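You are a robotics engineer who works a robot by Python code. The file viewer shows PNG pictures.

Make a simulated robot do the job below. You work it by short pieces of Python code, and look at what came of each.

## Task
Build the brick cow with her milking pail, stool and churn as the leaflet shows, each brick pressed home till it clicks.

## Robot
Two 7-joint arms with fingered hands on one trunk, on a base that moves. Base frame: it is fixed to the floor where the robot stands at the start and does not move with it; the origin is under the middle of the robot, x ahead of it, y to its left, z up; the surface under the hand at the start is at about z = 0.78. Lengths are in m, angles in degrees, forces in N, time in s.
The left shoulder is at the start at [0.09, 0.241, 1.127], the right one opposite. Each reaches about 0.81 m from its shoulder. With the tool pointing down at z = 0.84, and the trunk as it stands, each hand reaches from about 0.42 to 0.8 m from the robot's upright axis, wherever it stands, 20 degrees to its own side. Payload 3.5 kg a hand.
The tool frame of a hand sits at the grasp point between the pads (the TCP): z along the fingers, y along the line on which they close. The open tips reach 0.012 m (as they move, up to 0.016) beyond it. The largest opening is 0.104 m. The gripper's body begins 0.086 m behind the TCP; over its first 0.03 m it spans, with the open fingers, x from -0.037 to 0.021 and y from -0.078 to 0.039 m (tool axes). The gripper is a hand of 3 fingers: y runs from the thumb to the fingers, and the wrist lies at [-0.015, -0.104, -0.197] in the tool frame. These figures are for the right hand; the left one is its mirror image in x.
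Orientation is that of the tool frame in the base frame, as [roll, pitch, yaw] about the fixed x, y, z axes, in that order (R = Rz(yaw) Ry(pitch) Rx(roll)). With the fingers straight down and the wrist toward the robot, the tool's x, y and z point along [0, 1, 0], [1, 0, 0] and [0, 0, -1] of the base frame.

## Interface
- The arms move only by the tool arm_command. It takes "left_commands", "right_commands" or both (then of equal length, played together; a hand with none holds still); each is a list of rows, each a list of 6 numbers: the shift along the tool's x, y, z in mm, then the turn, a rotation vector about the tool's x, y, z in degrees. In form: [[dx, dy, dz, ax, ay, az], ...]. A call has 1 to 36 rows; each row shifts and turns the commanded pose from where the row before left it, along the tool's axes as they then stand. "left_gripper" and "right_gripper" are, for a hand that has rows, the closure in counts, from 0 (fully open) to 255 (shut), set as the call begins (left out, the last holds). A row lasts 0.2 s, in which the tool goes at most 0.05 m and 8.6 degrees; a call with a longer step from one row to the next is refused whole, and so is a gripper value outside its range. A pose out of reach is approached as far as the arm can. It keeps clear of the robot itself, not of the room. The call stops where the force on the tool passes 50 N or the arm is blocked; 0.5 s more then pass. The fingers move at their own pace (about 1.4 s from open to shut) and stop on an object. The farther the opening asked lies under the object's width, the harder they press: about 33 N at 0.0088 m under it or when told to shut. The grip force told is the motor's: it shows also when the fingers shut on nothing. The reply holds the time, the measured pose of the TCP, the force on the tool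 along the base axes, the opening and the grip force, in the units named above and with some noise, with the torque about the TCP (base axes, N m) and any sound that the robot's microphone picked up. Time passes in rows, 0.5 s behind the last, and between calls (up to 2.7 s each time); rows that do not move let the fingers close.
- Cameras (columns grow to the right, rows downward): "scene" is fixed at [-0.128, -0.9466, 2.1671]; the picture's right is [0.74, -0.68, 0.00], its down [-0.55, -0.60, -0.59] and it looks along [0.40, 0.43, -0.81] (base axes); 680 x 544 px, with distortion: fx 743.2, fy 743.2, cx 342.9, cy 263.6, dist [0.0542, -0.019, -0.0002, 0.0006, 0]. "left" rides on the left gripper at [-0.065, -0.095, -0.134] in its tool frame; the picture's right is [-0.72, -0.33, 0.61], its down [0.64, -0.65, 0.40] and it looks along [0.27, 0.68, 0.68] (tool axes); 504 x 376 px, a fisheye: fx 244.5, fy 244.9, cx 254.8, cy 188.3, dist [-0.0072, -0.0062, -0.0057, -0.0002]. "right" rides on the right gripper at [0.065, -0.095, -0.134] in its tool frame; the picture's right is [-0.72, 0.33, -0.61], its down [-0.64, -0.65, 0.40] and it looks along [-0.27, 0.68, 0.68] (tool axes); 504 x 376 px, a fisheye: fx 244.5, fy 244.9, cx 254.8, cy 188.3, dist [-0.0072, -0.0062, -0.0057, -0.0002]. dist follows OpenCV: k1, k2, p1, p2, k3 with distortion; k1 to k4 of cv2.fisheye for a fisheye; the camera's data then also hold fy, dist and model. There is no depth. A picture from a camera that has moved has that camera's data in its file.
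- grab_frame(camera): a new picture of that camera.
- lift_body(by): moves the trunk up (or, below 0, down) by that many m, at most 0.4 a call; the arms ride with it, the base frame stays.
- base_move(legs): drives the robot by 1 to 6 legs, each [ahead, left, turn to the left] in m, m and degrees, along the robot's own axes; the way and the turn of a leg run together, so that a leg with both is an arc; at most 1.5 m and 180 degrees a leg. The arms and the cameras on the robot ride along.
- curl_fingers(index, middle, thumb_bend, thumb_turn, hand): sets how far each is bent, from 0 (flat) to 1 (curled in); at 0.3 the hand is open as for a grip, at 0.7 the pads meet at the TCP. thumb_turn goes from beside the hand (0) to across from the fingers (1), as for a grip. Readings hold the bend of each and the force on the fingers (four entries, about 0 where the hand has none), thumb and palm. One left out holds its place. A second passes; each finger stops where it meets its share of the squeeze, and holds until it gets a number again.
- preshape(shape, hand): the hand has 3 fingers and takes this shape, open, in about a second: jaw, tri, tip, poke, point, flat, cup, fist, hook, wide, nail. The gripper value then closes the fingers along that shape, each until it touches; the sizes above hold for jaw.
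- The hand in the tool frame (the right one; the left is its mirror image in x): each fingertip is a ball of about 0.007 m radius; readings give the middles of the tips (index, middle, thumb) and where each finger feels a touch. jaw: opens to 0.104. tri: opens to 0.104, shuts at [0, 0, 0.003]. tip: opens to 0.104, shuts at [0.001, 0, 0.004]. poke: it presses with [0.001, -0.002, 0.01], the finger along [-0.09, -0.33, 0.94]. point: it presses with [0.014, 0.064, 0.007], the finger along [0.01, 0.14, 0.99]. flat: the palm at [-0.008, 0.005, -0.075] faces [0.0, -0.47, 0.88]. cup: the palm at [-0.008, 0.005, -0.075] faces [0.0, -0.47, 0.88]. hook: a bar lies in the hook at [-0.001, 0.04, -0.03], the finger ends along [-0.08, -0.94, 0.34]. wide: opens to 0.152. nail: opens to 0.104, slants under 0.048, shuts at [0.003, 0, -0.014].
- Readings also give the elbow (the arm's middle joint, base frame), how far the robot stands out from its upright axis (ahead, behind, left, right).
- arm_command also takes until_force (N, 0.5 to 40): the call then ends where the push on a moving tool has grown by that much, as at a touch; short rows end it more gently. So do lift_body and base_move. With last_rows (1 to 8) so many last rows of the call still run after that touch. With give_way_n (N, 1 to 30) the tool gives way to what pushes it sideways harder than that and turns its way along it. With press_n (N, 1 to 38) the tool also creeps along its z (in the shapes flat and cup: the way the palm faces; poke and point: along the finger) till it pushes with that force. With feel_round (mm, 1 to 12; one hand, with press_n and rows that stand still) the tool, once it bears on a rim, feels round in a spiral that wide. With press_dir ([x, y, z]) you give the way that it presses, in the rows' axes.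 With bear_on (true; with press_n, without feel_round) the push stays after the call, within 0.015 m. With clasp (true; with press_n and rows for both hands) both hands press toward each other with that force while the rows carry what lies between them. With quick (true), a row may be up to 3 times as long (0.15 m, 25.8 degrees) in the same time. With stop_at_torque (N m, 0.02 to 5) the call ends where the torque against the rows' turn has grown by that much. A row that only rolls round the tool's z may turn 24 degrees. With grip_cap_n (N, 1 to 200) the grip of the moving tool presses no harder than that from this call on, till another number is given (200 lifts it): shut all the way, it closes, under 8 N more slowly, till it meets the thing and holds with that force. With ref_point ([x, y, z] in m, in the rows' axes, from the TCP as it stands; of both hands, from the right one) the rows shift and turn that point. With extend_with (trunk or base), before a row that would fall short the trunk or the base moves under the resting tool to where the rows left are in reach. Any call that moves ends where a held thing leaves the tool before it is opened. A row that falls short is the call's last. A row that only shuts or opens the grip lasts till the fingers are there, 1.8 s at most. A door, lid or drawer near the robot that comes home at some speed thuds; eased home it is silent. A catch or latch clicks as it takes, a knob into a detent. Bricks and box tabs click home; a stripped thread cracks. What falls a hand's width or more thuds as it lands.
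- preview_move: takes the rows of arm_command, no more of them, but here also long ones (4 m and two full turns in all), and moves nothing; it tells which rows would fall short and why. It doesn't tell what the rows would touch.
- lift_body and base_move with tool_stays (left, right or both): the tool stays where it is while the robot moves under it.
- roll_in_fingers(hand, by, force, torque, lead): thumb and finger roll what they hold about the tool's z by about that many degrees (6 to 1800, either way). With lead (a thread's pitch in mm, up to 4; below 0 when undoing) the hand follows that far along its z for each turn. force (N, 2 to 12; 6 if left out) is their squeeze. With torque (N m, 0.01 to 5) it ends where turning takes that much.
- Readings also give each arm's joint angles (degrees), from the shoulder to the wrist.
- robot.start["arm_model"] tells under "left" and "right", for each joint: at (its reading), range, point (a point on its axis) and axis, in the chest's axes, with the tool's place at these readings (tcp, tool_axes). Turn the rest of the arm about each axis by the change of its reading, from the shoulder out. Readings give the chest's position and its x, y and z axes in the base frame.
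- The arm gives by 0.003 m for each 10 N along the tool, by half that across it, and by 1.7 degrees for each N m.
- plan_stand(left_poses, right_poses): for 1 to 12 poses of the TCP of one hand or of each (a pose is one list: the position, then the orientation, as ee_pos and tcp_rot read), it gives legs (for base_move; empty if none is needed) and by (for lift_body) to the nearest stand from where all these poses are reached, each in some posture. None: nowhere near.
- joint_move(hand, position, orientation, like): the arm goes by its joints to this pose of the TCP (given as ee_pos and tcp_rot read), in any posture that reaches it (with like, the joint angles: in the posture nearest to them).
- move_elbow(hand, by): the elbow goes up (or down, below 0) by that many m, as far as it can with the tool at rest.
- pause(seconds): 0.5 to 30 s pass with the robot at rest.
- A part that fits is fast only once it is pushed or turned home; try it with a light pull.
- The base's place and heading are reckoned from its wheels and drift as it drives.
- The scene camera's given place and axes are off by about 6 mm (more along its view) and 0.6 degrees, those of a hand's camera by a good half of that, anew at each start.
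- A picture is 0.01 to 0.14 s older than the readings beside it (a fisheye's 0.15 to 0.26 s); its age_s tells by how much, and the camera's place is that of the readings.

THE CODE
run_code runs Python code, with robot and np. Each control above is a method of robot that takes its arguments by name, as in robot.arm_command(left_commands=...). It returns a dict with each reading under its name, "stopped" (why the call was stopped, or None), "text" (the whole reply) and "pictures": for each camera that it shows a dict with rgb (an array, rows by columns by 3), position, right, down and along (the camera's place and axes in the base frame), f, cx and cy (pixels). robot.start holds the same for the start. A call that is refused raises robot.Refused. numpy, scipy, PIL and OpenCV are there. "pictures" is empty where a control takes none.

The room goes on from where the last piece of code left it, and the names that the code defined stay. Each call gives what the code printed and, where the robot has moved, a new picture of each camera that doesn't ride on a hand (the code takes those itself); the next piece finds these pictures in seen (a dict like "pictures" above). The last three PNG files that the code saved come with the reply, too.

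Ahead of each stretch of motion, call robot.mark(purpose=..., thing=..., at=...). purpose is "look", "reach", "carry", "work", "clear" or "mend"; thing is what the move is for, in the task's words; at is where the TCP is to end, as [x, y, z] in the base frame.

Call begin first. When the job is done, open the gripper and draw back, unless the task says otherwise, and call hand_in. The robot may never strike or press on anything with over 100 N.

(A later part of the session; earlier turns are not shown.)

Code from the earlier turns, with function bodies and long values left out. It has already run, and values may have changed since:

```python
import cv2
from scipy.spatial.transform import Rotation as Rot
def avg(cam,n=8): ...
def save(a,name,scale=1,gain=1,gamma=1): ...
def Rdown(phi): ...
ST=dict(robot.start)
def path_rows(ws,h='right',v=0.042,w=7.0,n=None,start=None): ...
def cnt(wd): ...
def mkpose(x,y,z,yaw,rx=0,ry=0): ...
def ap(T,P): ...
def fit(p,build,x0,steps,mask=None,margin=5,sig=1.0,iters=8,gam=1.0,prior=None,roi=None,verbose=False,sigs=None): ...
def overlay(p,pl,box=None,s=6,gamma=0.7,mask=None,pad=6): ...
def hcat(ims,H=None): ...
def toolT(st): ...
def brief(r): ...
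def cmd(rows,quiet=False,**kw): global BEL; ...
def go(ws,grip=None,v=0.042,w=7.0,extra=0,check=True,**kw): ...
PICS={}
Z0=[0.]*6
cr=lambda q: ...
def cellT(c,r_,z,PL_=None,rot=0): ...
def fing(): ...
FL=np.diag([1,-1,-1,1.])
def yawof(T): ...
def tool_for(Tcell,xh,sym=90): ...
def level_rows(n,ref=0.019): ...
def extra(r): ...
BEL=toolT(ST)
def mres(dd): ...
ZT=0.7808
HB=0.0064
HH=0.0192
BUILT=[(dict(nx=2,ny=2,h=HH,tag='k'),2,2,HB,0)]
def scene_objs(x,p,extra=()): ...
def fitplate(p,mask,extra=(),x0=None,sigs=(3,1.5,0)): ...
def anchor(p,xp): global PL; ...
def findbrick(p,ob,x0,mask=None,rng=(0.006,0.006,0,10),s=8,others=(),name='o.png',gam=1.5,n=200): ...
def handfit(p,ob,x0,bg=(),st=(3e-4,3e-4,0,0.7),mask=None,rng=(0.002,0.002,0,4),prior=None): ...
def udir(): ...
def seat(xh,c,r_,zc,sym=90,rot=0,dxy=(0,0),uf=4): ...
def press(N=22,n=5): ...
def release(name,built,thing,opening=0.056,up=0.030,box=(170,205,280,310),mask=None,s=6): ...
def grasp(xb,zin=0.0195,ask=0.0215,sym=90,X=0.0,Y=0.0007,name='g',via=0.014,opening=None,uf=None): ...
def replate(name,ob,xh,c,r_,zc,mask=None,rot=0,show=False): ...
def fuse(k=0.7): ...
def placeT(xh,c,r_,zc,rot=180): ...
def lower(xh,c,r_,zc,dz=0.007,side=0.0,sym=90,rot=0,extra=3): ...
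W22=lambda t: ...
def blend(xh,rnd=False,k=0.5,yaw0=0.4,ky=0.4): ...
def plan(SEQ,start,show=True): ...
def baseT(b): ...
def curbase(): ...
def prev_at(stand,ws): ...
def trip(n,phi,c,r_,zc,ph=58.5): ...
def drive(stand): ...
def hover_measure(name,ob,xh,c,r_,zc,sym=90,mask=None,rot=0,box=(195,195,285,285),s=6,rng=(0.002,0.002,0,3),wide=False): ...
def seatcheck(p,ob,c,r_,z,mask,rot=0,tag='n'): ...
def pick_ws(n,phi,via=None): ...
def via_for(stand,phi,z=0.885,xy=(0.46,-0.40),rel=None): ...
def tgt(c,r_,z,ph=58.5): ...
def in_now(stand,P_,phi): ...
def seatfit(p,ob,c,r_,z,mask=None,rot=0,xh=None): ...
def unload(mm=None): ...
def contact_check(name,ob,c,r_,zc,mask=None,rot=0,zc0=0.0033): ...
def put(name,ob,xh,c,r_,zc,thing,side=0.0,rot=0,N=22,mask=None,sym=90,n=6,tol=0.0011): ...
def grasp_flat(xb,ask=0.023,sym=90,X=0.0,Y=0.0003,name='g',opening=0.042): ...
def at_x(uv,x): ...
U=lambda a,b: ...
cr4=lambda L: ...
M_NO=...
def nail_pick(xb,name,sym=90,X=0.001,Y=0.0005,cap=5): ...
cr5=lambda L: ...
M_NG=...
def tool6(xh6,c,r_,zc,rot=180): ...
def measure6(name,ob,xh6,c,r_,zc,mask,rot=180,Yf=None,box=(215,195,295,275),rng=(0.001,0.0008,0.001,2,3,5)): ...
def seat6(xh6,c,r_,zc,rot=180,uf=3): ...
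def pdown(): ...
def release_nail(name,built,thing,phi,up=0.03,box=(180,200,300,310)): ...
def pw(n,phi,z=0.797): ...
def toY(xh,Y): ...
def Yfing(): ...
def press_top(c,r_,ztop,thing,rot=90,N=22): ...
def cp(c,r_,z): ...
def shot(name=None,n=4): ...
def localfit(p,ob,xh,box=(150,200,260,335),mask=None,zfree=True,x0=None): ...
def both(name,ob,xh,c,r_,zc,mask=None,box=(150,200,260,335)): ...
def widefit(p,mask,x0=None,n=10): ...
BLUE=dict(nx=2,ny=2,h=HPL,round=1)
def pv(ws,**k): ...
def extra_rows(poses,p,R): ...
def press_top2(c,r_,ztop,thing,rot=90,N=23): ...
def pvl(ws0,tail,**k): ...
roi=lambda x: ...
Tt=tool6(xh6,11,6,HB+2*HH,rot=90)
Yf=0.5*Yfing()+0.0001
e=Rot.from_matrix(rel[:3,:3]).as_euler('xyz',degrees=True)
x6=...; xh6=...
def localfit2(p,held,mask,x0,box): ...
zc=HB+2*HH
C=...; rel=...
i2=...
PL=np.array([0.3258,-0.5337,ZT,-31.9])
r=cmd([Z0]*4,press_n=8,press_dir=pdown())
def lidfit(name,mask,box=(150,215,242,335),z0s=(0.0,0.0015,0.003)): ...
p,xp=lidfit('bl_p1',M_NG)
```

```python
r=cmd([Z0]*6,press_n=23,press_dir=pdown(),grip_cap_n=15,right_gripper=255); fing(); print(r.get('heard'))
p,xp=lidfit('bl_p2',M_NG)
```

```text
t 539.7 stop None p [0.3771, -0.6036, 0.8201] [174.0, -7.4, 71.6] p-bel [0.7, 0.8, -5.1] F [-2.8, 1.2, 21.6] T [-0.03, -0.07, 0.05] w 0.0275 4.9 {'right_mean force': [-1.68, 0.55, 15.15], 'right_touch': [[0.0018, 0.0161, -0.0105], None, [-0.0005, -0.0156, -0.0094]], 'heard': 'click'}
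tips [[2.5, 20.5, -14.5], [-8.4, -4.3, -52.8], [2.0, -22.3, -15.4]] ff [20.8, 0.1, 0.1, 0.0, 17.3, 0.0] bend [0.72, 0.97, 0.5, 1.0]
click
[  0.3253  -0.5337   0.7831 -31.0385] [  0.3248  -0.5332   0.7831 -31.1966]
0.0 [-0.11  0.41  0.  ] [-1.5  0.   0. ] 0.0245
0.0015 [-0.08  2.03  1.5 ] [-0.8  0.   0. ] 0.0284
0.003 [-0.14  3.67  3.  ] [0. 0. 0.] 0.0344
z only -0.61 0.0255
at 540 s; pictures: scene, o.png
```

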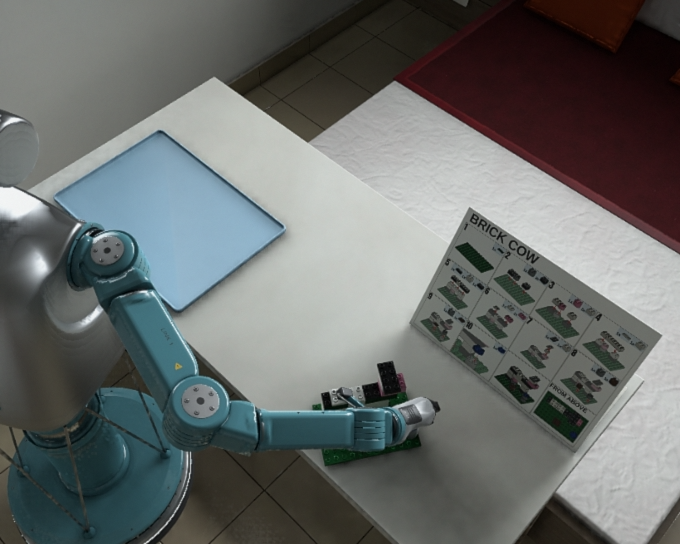

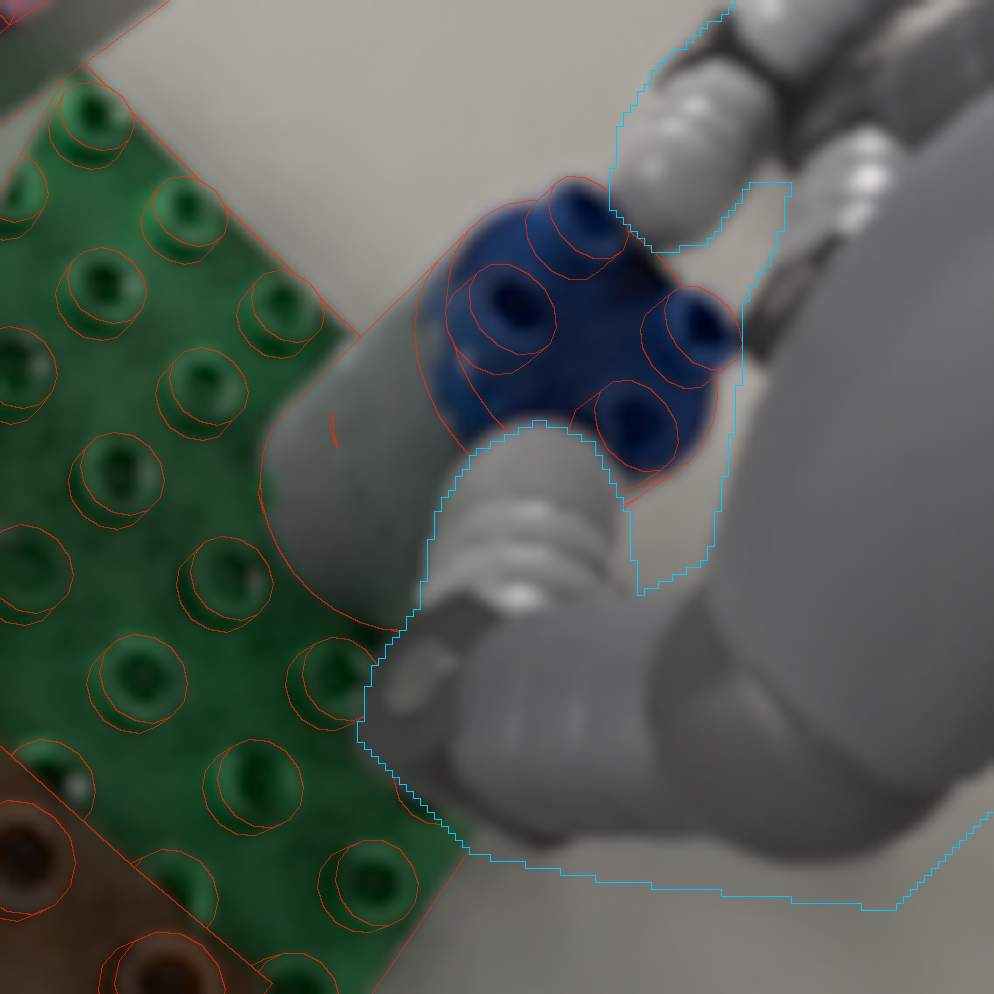

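```python
robot.mark(purpose='clear',thing='churn',at=[float(v) for v in cp(11,6.4,0.85)])
f=ST['right_contact_force'][2]
u=list(map(float,BEL[:3,:3].T@[0,0,0.38*f/2]))+[0,0,0]; cmd([u]*2,quiet=True); BEL[:]=toolT(ST); print(ST['right_contact_force'])
p0=BEL[:3,3].copy()
rows=[Z0,Z0,Z0]+path_rows([(p0+[0,0,0.014],BEL[:3,:3]),(cp(11.3,6.6,0.856),Rdown(-10))],v=0.015,w=4,start=(p0,BEL[:3,:3]))
print(robot.preview_move(right_commands=rows)['text'][:60])
cmd(rows,right_gripper=cnt(0.046),grip_cap_n=200); BEL[:]=toolT(ST); fing()
p,xp=lidfit('bl_done',M_NO,box=(130,215,235,335))
BUILT.append(({**BLUE,'tag':'u'},11,6,zc,0))
save(cv2.resize(np.clip(p['rgb']*1.2,0,255).astype(np.uint8),None,fx=2.5,fy=2.5,interpolation=cv2.INTER_CUBIC),'a.png')
```

```text
[0.7, -0.6, 8.6]
every row is in reach
right fingertips at the last pose, as 
t 543.9 stop None p [0.373, -0.6141, 0.8516] [-179.6, -0.2, 79.8] p-bel [-2.8, -0.3, -4.4] F [-0.6, 0.4, -0.2] T [-0.02, 0.02, 0.0] w 0.0467 0.0 {}
tips [[1.3, 29.7, -14.6], [-9.6, -4.0, -46.8], [1.0, -31.1, -15.1]] ff [0.0, 0.0, 0.0, 0.0, 0.0, 0.0] bend [0.61, 0.93, 0.39, 1.0]
[  0.3311  -0.5423   0.7817 -29.1538] [  0.3311  -0.5419   0.7817 -29.1233]
0.0 [-0.14  0.87  0.  ] [-0.8  0.   0. ] 0.0152
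0.0015 [0.01 2.09 1.5 ] [-0.8  0.   0. ] 0.0163
0.003 [0.17 3.36 3.  ] [-0.9  0.   0. ] 0.0189
z only -0.94 0.0165
at 544 s; pictures: scene, o.png, a.png
```

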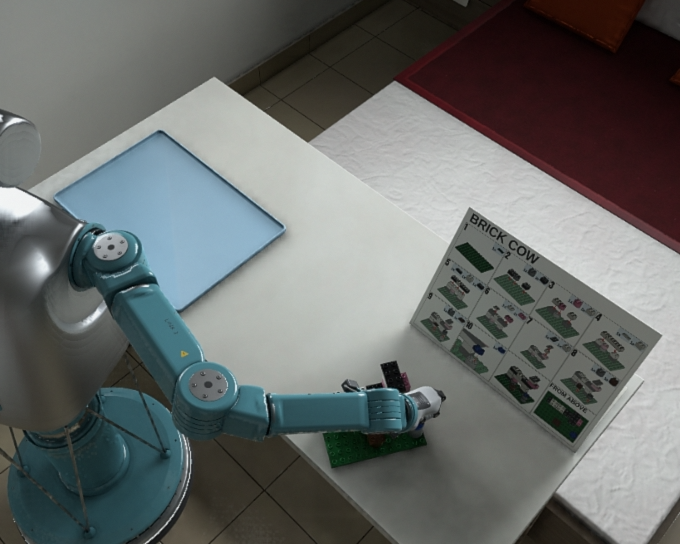

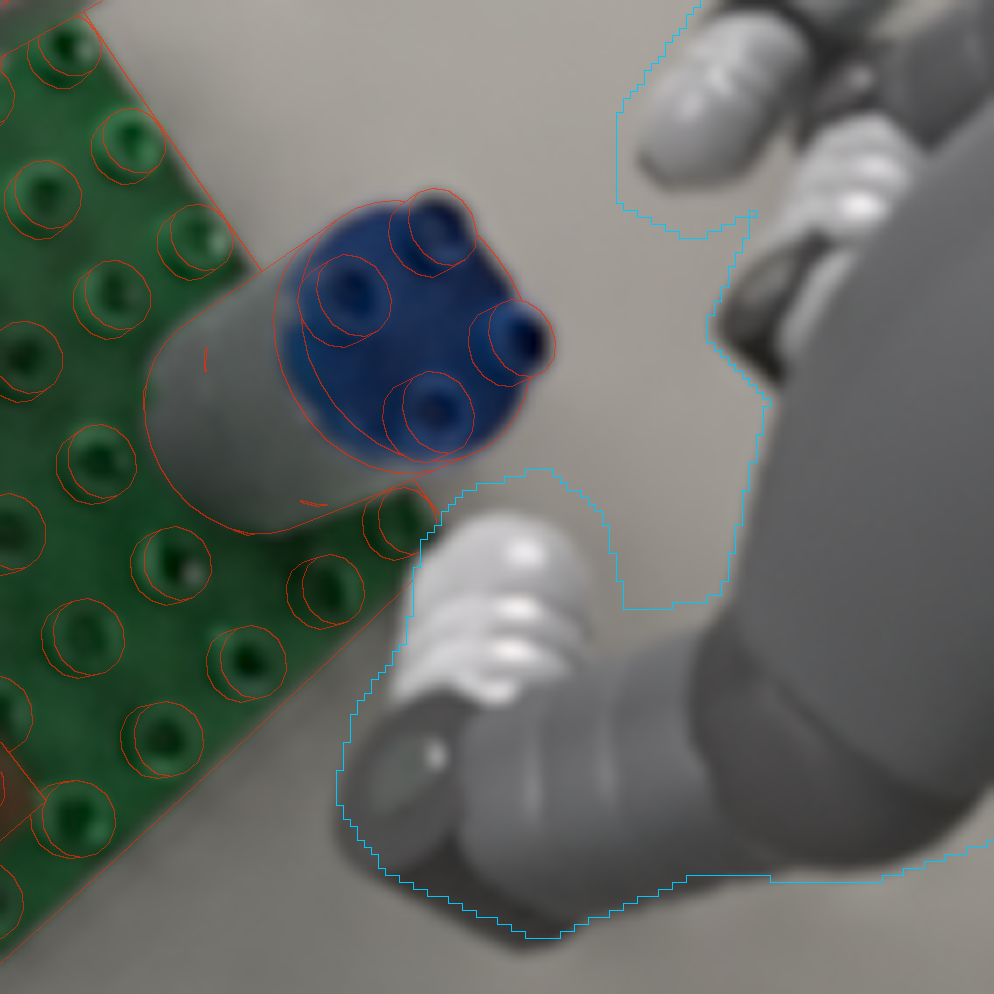

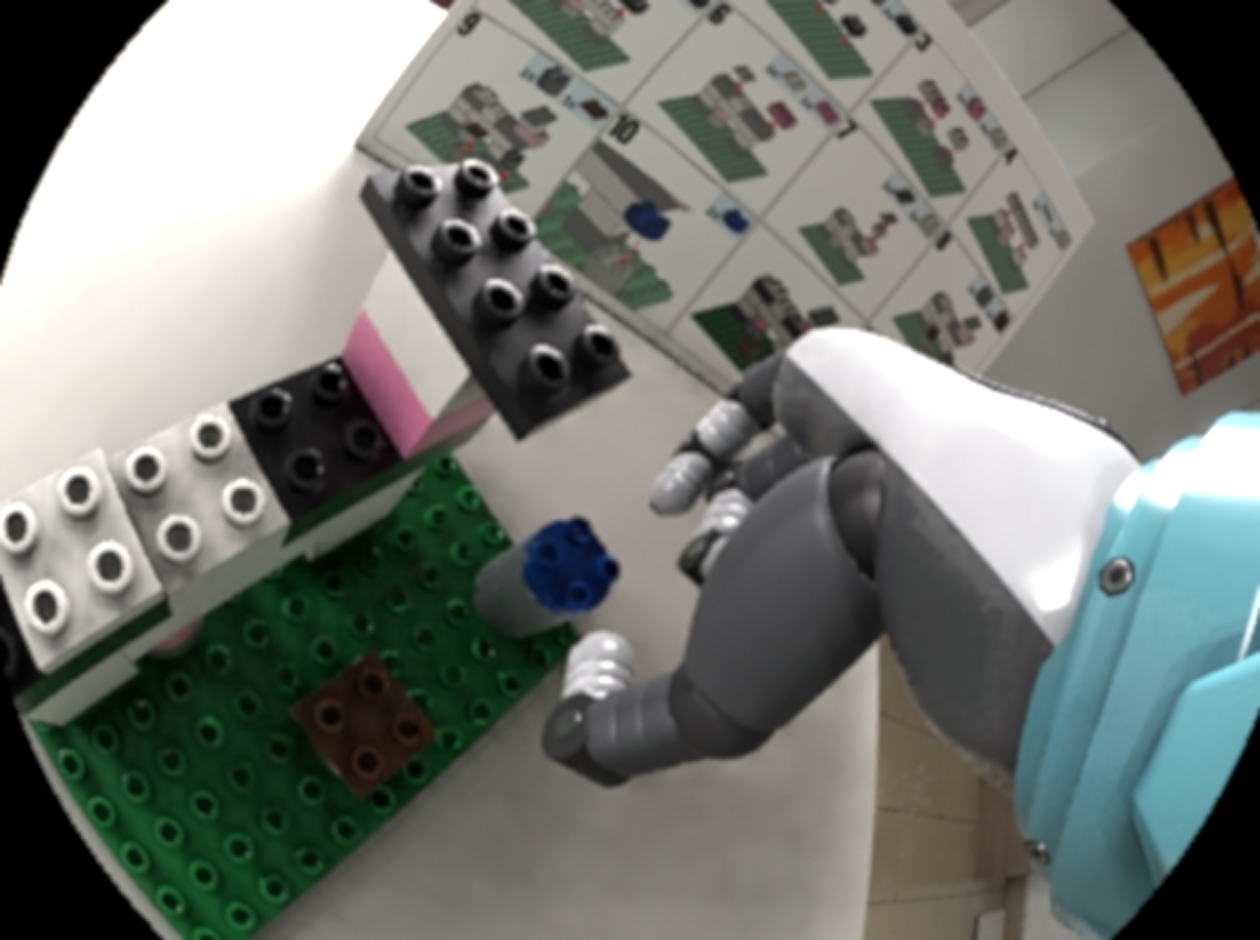

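```python
p=PICS['bl_done']; m2=cv2.erode(M_NO.astype(np.uint8),np.ones((7,7),np.uint8))>0
xp,inf=fitplate(p,m2,x0=[0.3311,-0.5421,0.7817,-29.15],sigs=(2,0)); print(xp.round(4),inf['rms'],len(BUILT))
anchor(p,xp)
save(overlay(p,inf['pl'],box=(0,50,290,376),s=4,mask=M_NO),'o.png')
q=dict(PICS['bl_over']); save(cv2.resize(np.clip(q['rgb'][0:170,110:420]*1.3,0,255).astype(np.uint8),None,fx=4.5,fy=4.5,interpolation=cv2.INTER_CUBIC),'a.png')
for b_ in BUILT: print(b_)
```

```text
[  0.3311  -0.5423   0.7817 -29.1259] 0.06910694201648414 20
({'nx': 2, 'ny': 2, 'h': 0.0192, 'tag': 'k'}, 2, 2, 0.0064, 0)
({'nx': 2, 'ny': 2, 'h': 0.0192, 'round': 1, 'tag': 'd'}, 4, 2, 0.0064, 0)
({'nx': 2, 'ny': 2, 'h': 0.0192, 'tag': 'k'}, 8, 2, 0.0064, 0)
({'nx': 2, 'ny': 2, 'h': 0.0192, 'tag': 'w'}, 2, 2, 0.025599999999999998, 0)
({'nx': 2, 'ny': 2, 'h': 0.0192, 'tag': 'w'}, 8, 2, 0.025599999999999998, 0)
({'nx': 2, 'ny': 2, 'h': 0.0192, 'round': 1, 'tag': 'p'}, 4, 2, 0.025599999999999998, 0)
({'nx': 6, 'ny': 2, 'h': 0.0192, 'tag': 'v'}, 6, 2, 0.0448, 0)
({'nx': 2, 'ny': 2, 'h': 0.0192, 'tag': 'w'}, 2, 2, 0.0448, 0)
({'nx': 3, 'ny': 2, 'h': 0.0192, 'tag': 'k'}, 2.5, 2, 0.064, 0)
({'nx': 2, 'ny': 2, 'h': 0.0192, 'tag': 'w'}, 5, 2, 0.064, 0)
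({'nx': 4, 'ny': 2, 'h': 0.0192, 'tag': 'k'}, 8, 2, 0.064, 0)
({'nx': 3, 'ny': 2, 'h': 0.0192, 'tag': 'p'}, 9.5, 2, 0.0832, 0)
({'nx': 2, 'ny': 2, 'h': 0.0064, 'tag': 'w'}, 3, 2, 0.0832, 0)
({'nx': 2, 'ny': 2, 'h': 0.0192, 'tag': 'w'}, 9, 2, 0.10239999999999999, 0)
({'nx': 4, 'ny': 2, 'h': 0.0064, 'tag': 'k'}, 9, 2, 0.12159999999999999, 90)
({'nx': 2, 'ny': 2, 'h': 0.0192, 'round': 1, 'tag': 'b'}, 6, 6, 0.0064, 0)
({'nx': 2, 'ny': 2, 'h': 0.0192, 'round': 1, 'tag': 'g'}, 11, 6, 0.0064, 0)
({'nx': 2, 'ny': 2, 'h': 0.0064, 'tag': 'b'}, 6, 6, 0.025599999999999998, 0)
({'nx': 2, 'ny': 2, 'h': 0.0192, 'round': 1, 'tag': 'g'}, 11, 6, 0.025599999999999998, 0)
({'nx': 2, 'ny': 2, 'h': 0.0064, 'round': 1, 'tag': 'u'}, 11, 6, 0.0448, 0)
at 544 s; pictures: o.png, a.png
```

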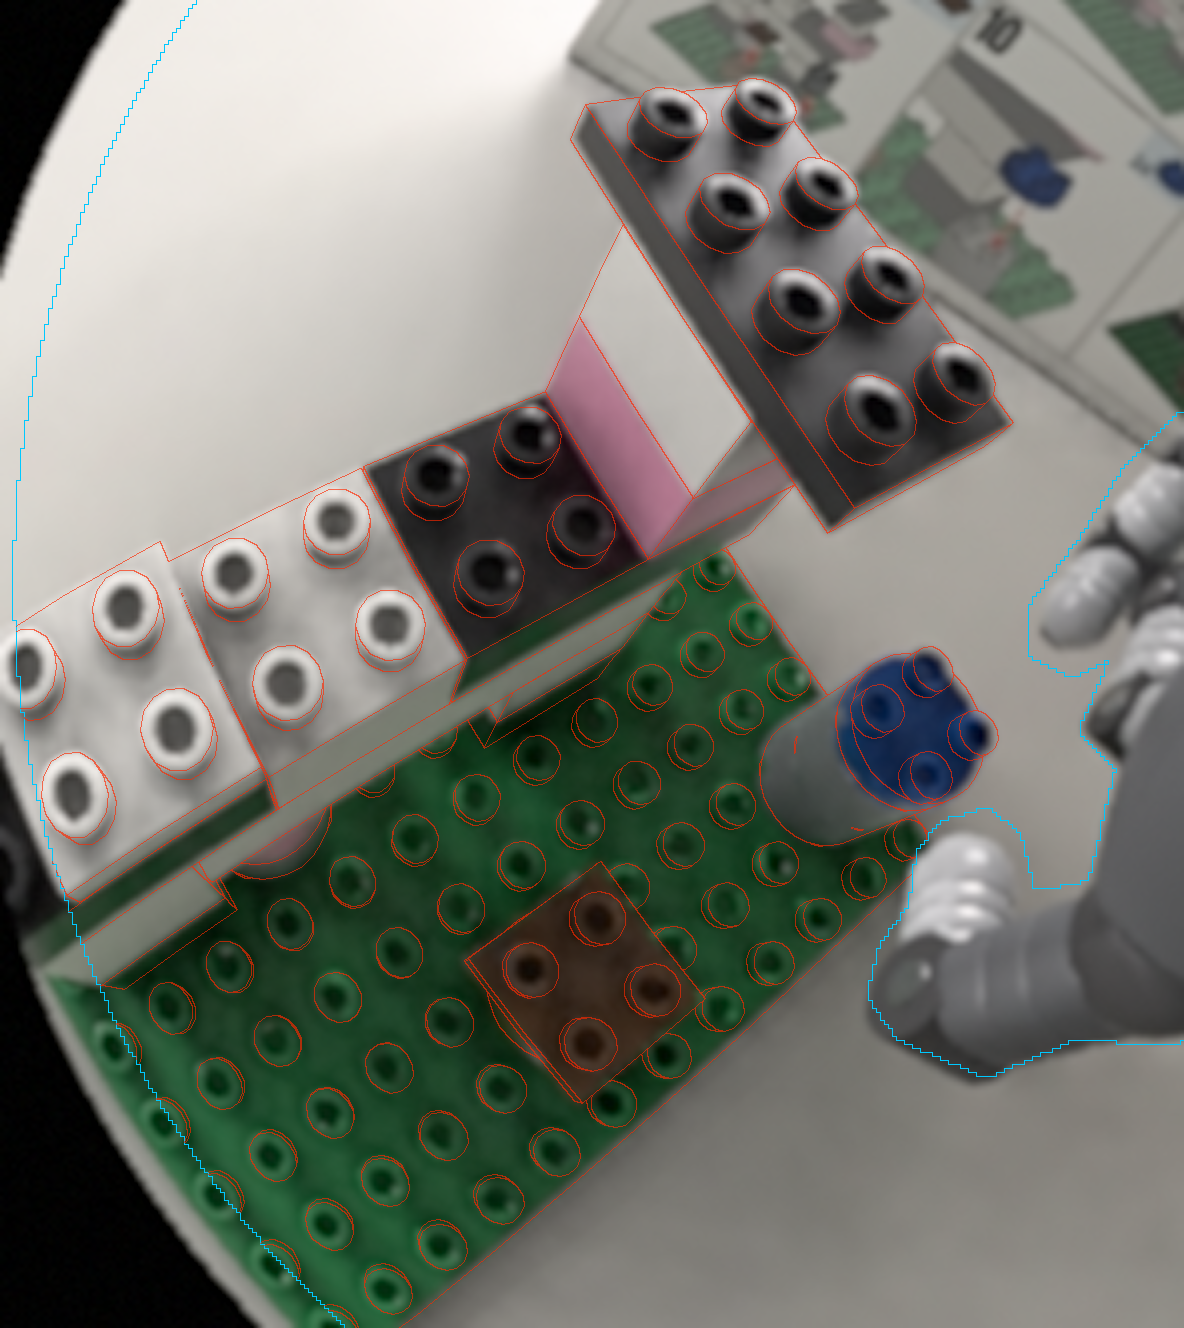

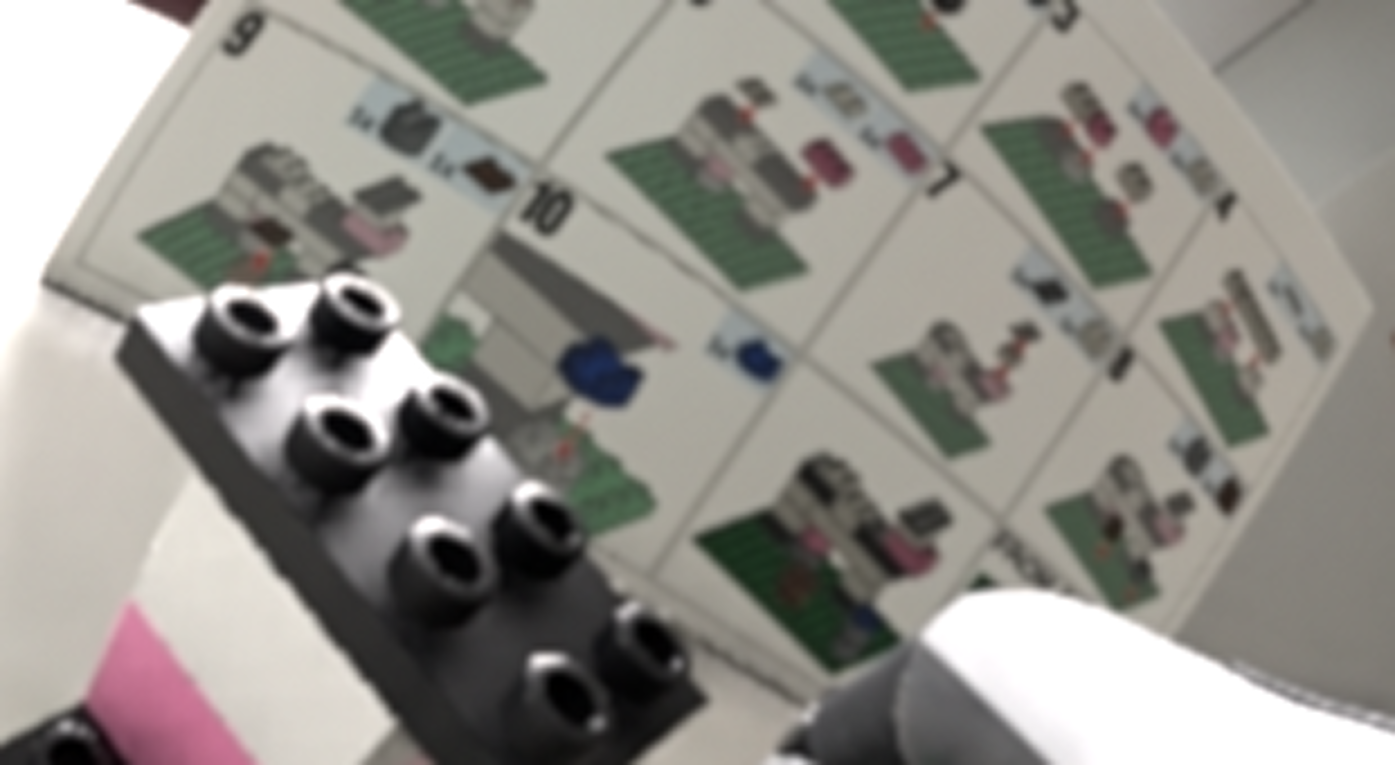

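```python
Ti=np.linalg.inv(BEL)
for c_,r_,z_ in ((10,4,0.909),(8,4,0.909),(11,3,0.883)): print((ap(Ti,cp(c_,r_,z_))*1000).round(1))
R0=BEL[:3,:3].copy(); side=-R0[:,0]; p0=BEL[:3,3].copy()
ws=[(p0+0.010*side+[0,0,0.045],R0),(p0+0.010*side+[0,0,0.105],Rdown(-6)),(cp(11,1,0.99),Rdown(5)),([0.50,-0.25,1.0],Rdown(30)),([0.54,-0.10,1.0],Rdown(40))]
t=pv(ws); print(t); assert t[1].startswith('every')
robot.mark(purpose='clear',thing='brick cow',at=[0.54,-0.10,1.0])
go(ws,grip=0,extra=1)
p=shot('final',4); save(cv2.resize(np.clip(p['rgb'],0,255).astype(np.uint8),None,fx=2,fy=2,interpolation=cv2.INTER_CUBIC),'a.png')
s=avg('scene',6); save(cv2.resize(np.clip(s['rgb'][335:490,285:460]*1.5,0,255).astype(np.uint8),None,fx=6,fy=6,interpolation=cv2.INTER_CUBIC),'b.png')
print(ST['right_gripper_width'],ST['left_gripper_width'],ST['right_contact_force'])
```

```text
[ 42.7   6.2 -58.2]
[ 53.  -24.1 -58. ]
[ 52.5  26.7 -32.3]
(18, 'every row is in reach')
t 548.0 stop None p [0.5409, -0.0984, 0.9997] [180.0, -0.2, 129.9] p-bel [0.9, 1.6, -0.3] F [0.2, 0.2, 0.2] T [0.02, -0.03, -0.02] w 0.092 0.1 {}
0.092 0.1038 [0.2, 0.2, 0.2]
at 551 s; pictures: scene, a.png, b.png
```

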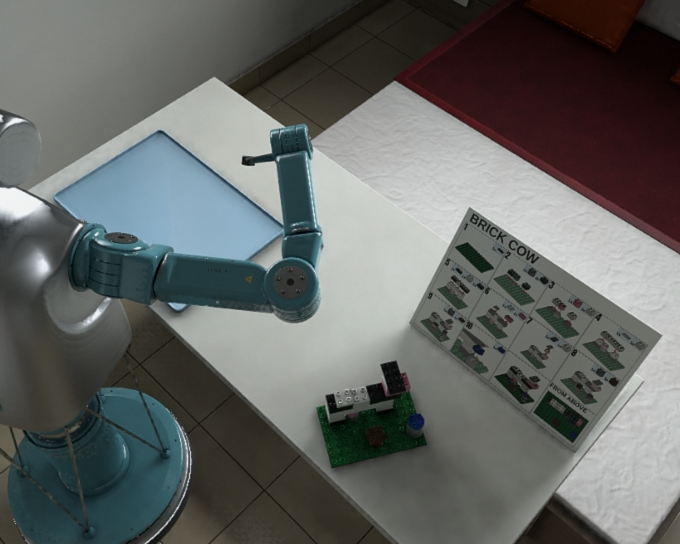

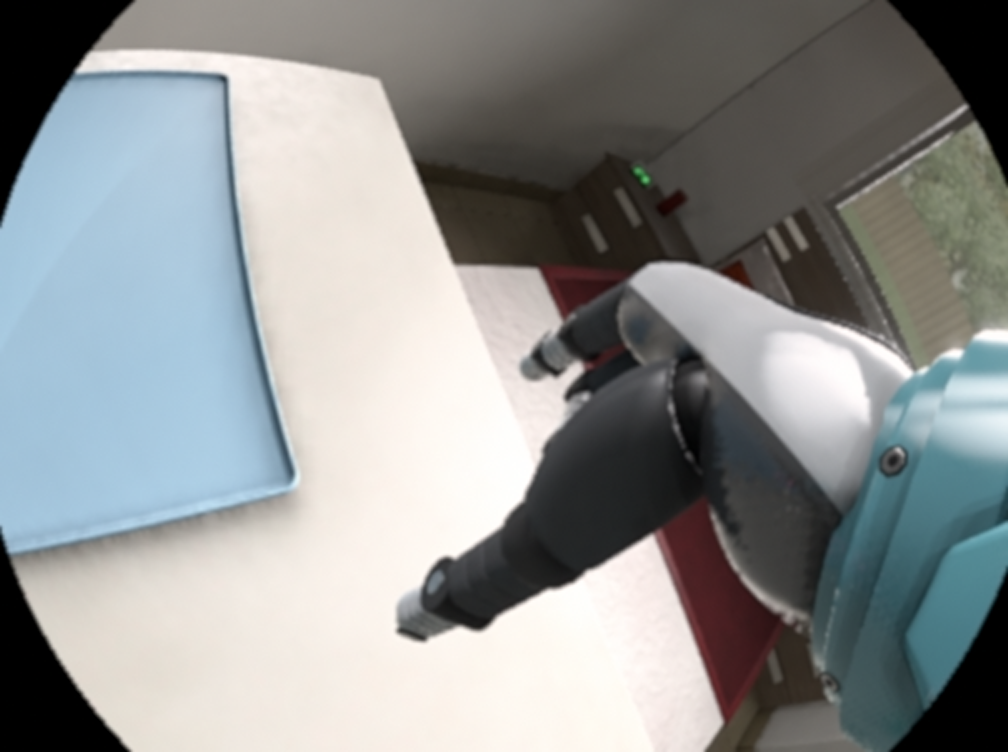

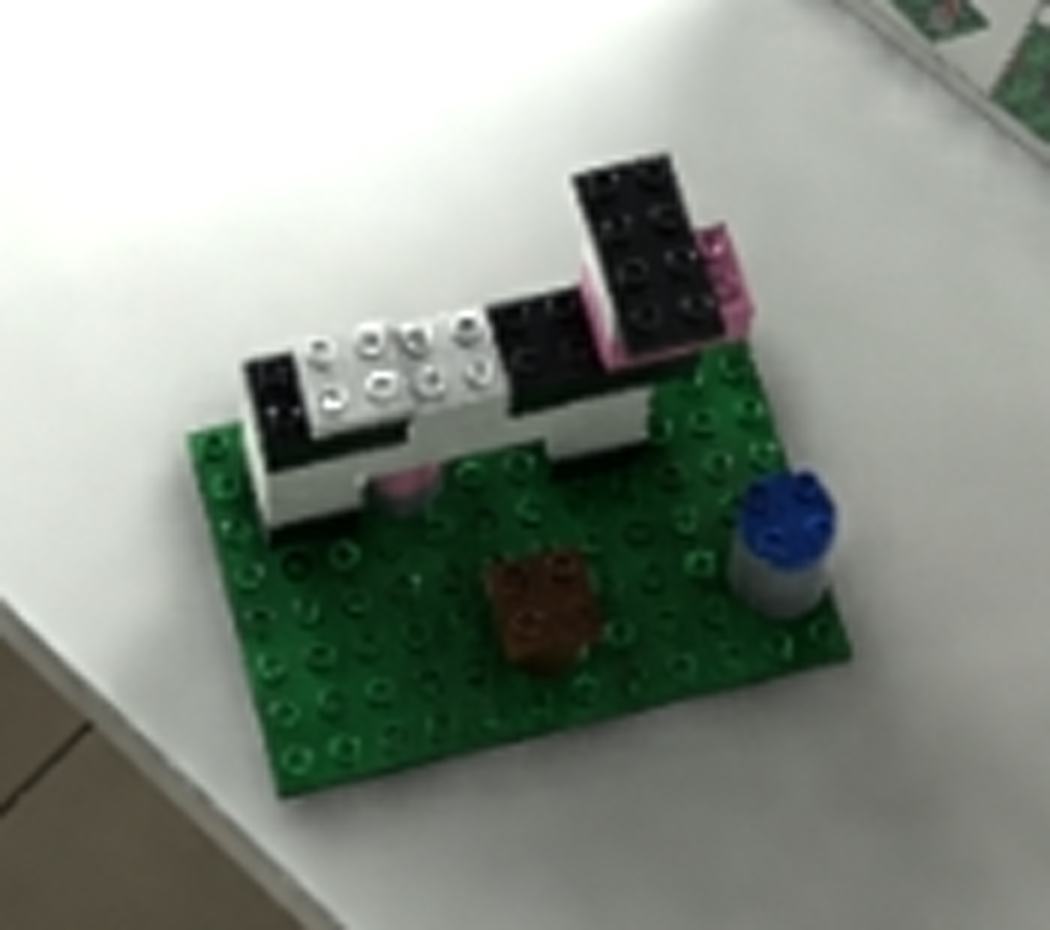

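```python
s=avg('scene',16)
src=np.float32([[469,207],[662,336],[574,450],[410,325]]); W,H=1500,1050
Hm=cv2.getPerspectiveTransform(src,np.float32([[0,0],[W,0],[W,H],[0,H]]))
im=cv2.warpPerspective(np.clip(s['rgb']*1.7,0,255).astype(np.uint8),Hm,(W,H),flags=cv2.INTER_CUBIC)
save(cv2.resize(im[680:1050,730:1500],None,fx=1.8,fy=1.8,interpolation=cv2.INTER_CUBIC),'a.png')
s0=robot.start['pictures']['scene']['rgb']
save(hcat([np.clip(s0,0,255).astype(np.uint8),np.clip(s['rgb'],0,255).astype(np.uint8)]),'b.png')
```

```text
at 558 s; pictures: a.png, b.png
```

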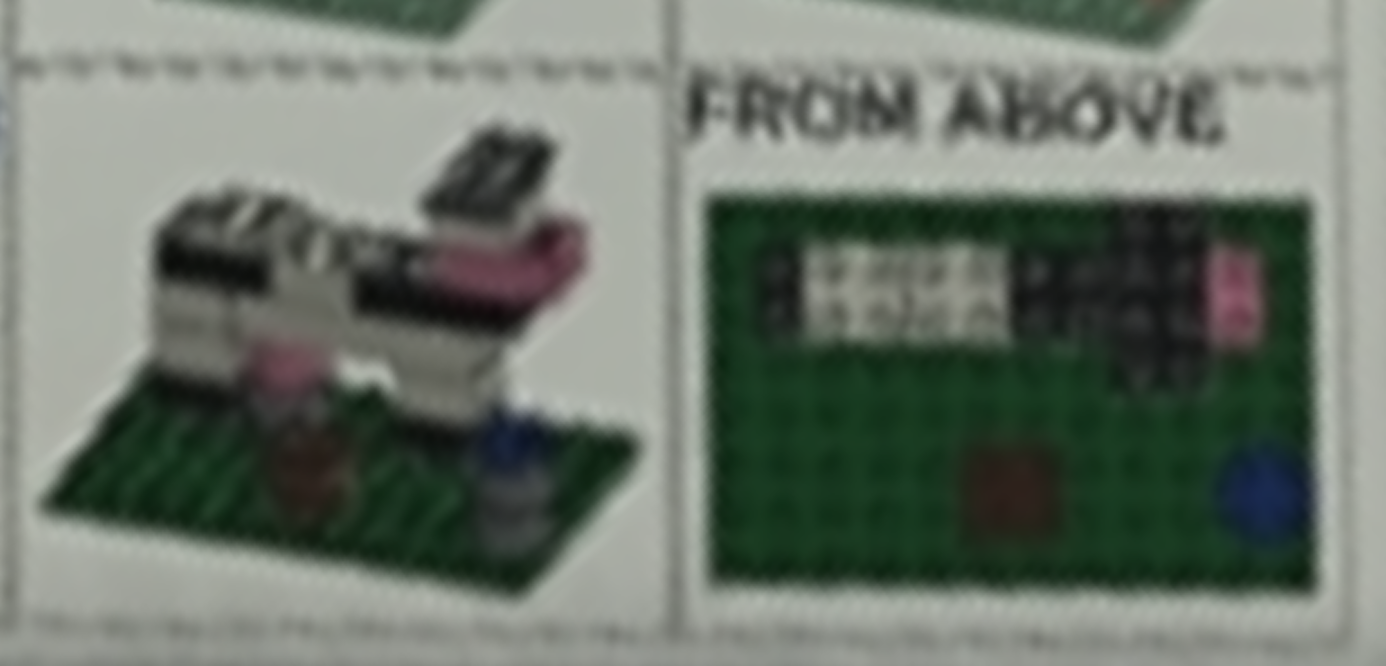

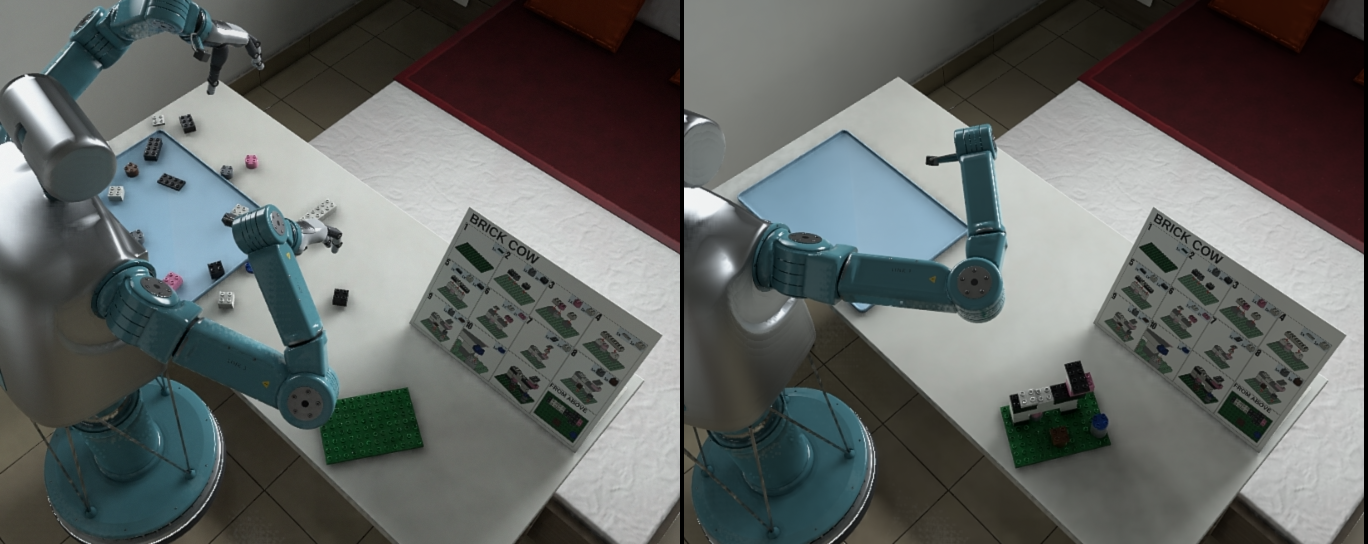

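Request:
hand_in()

```text
Handed in.
```

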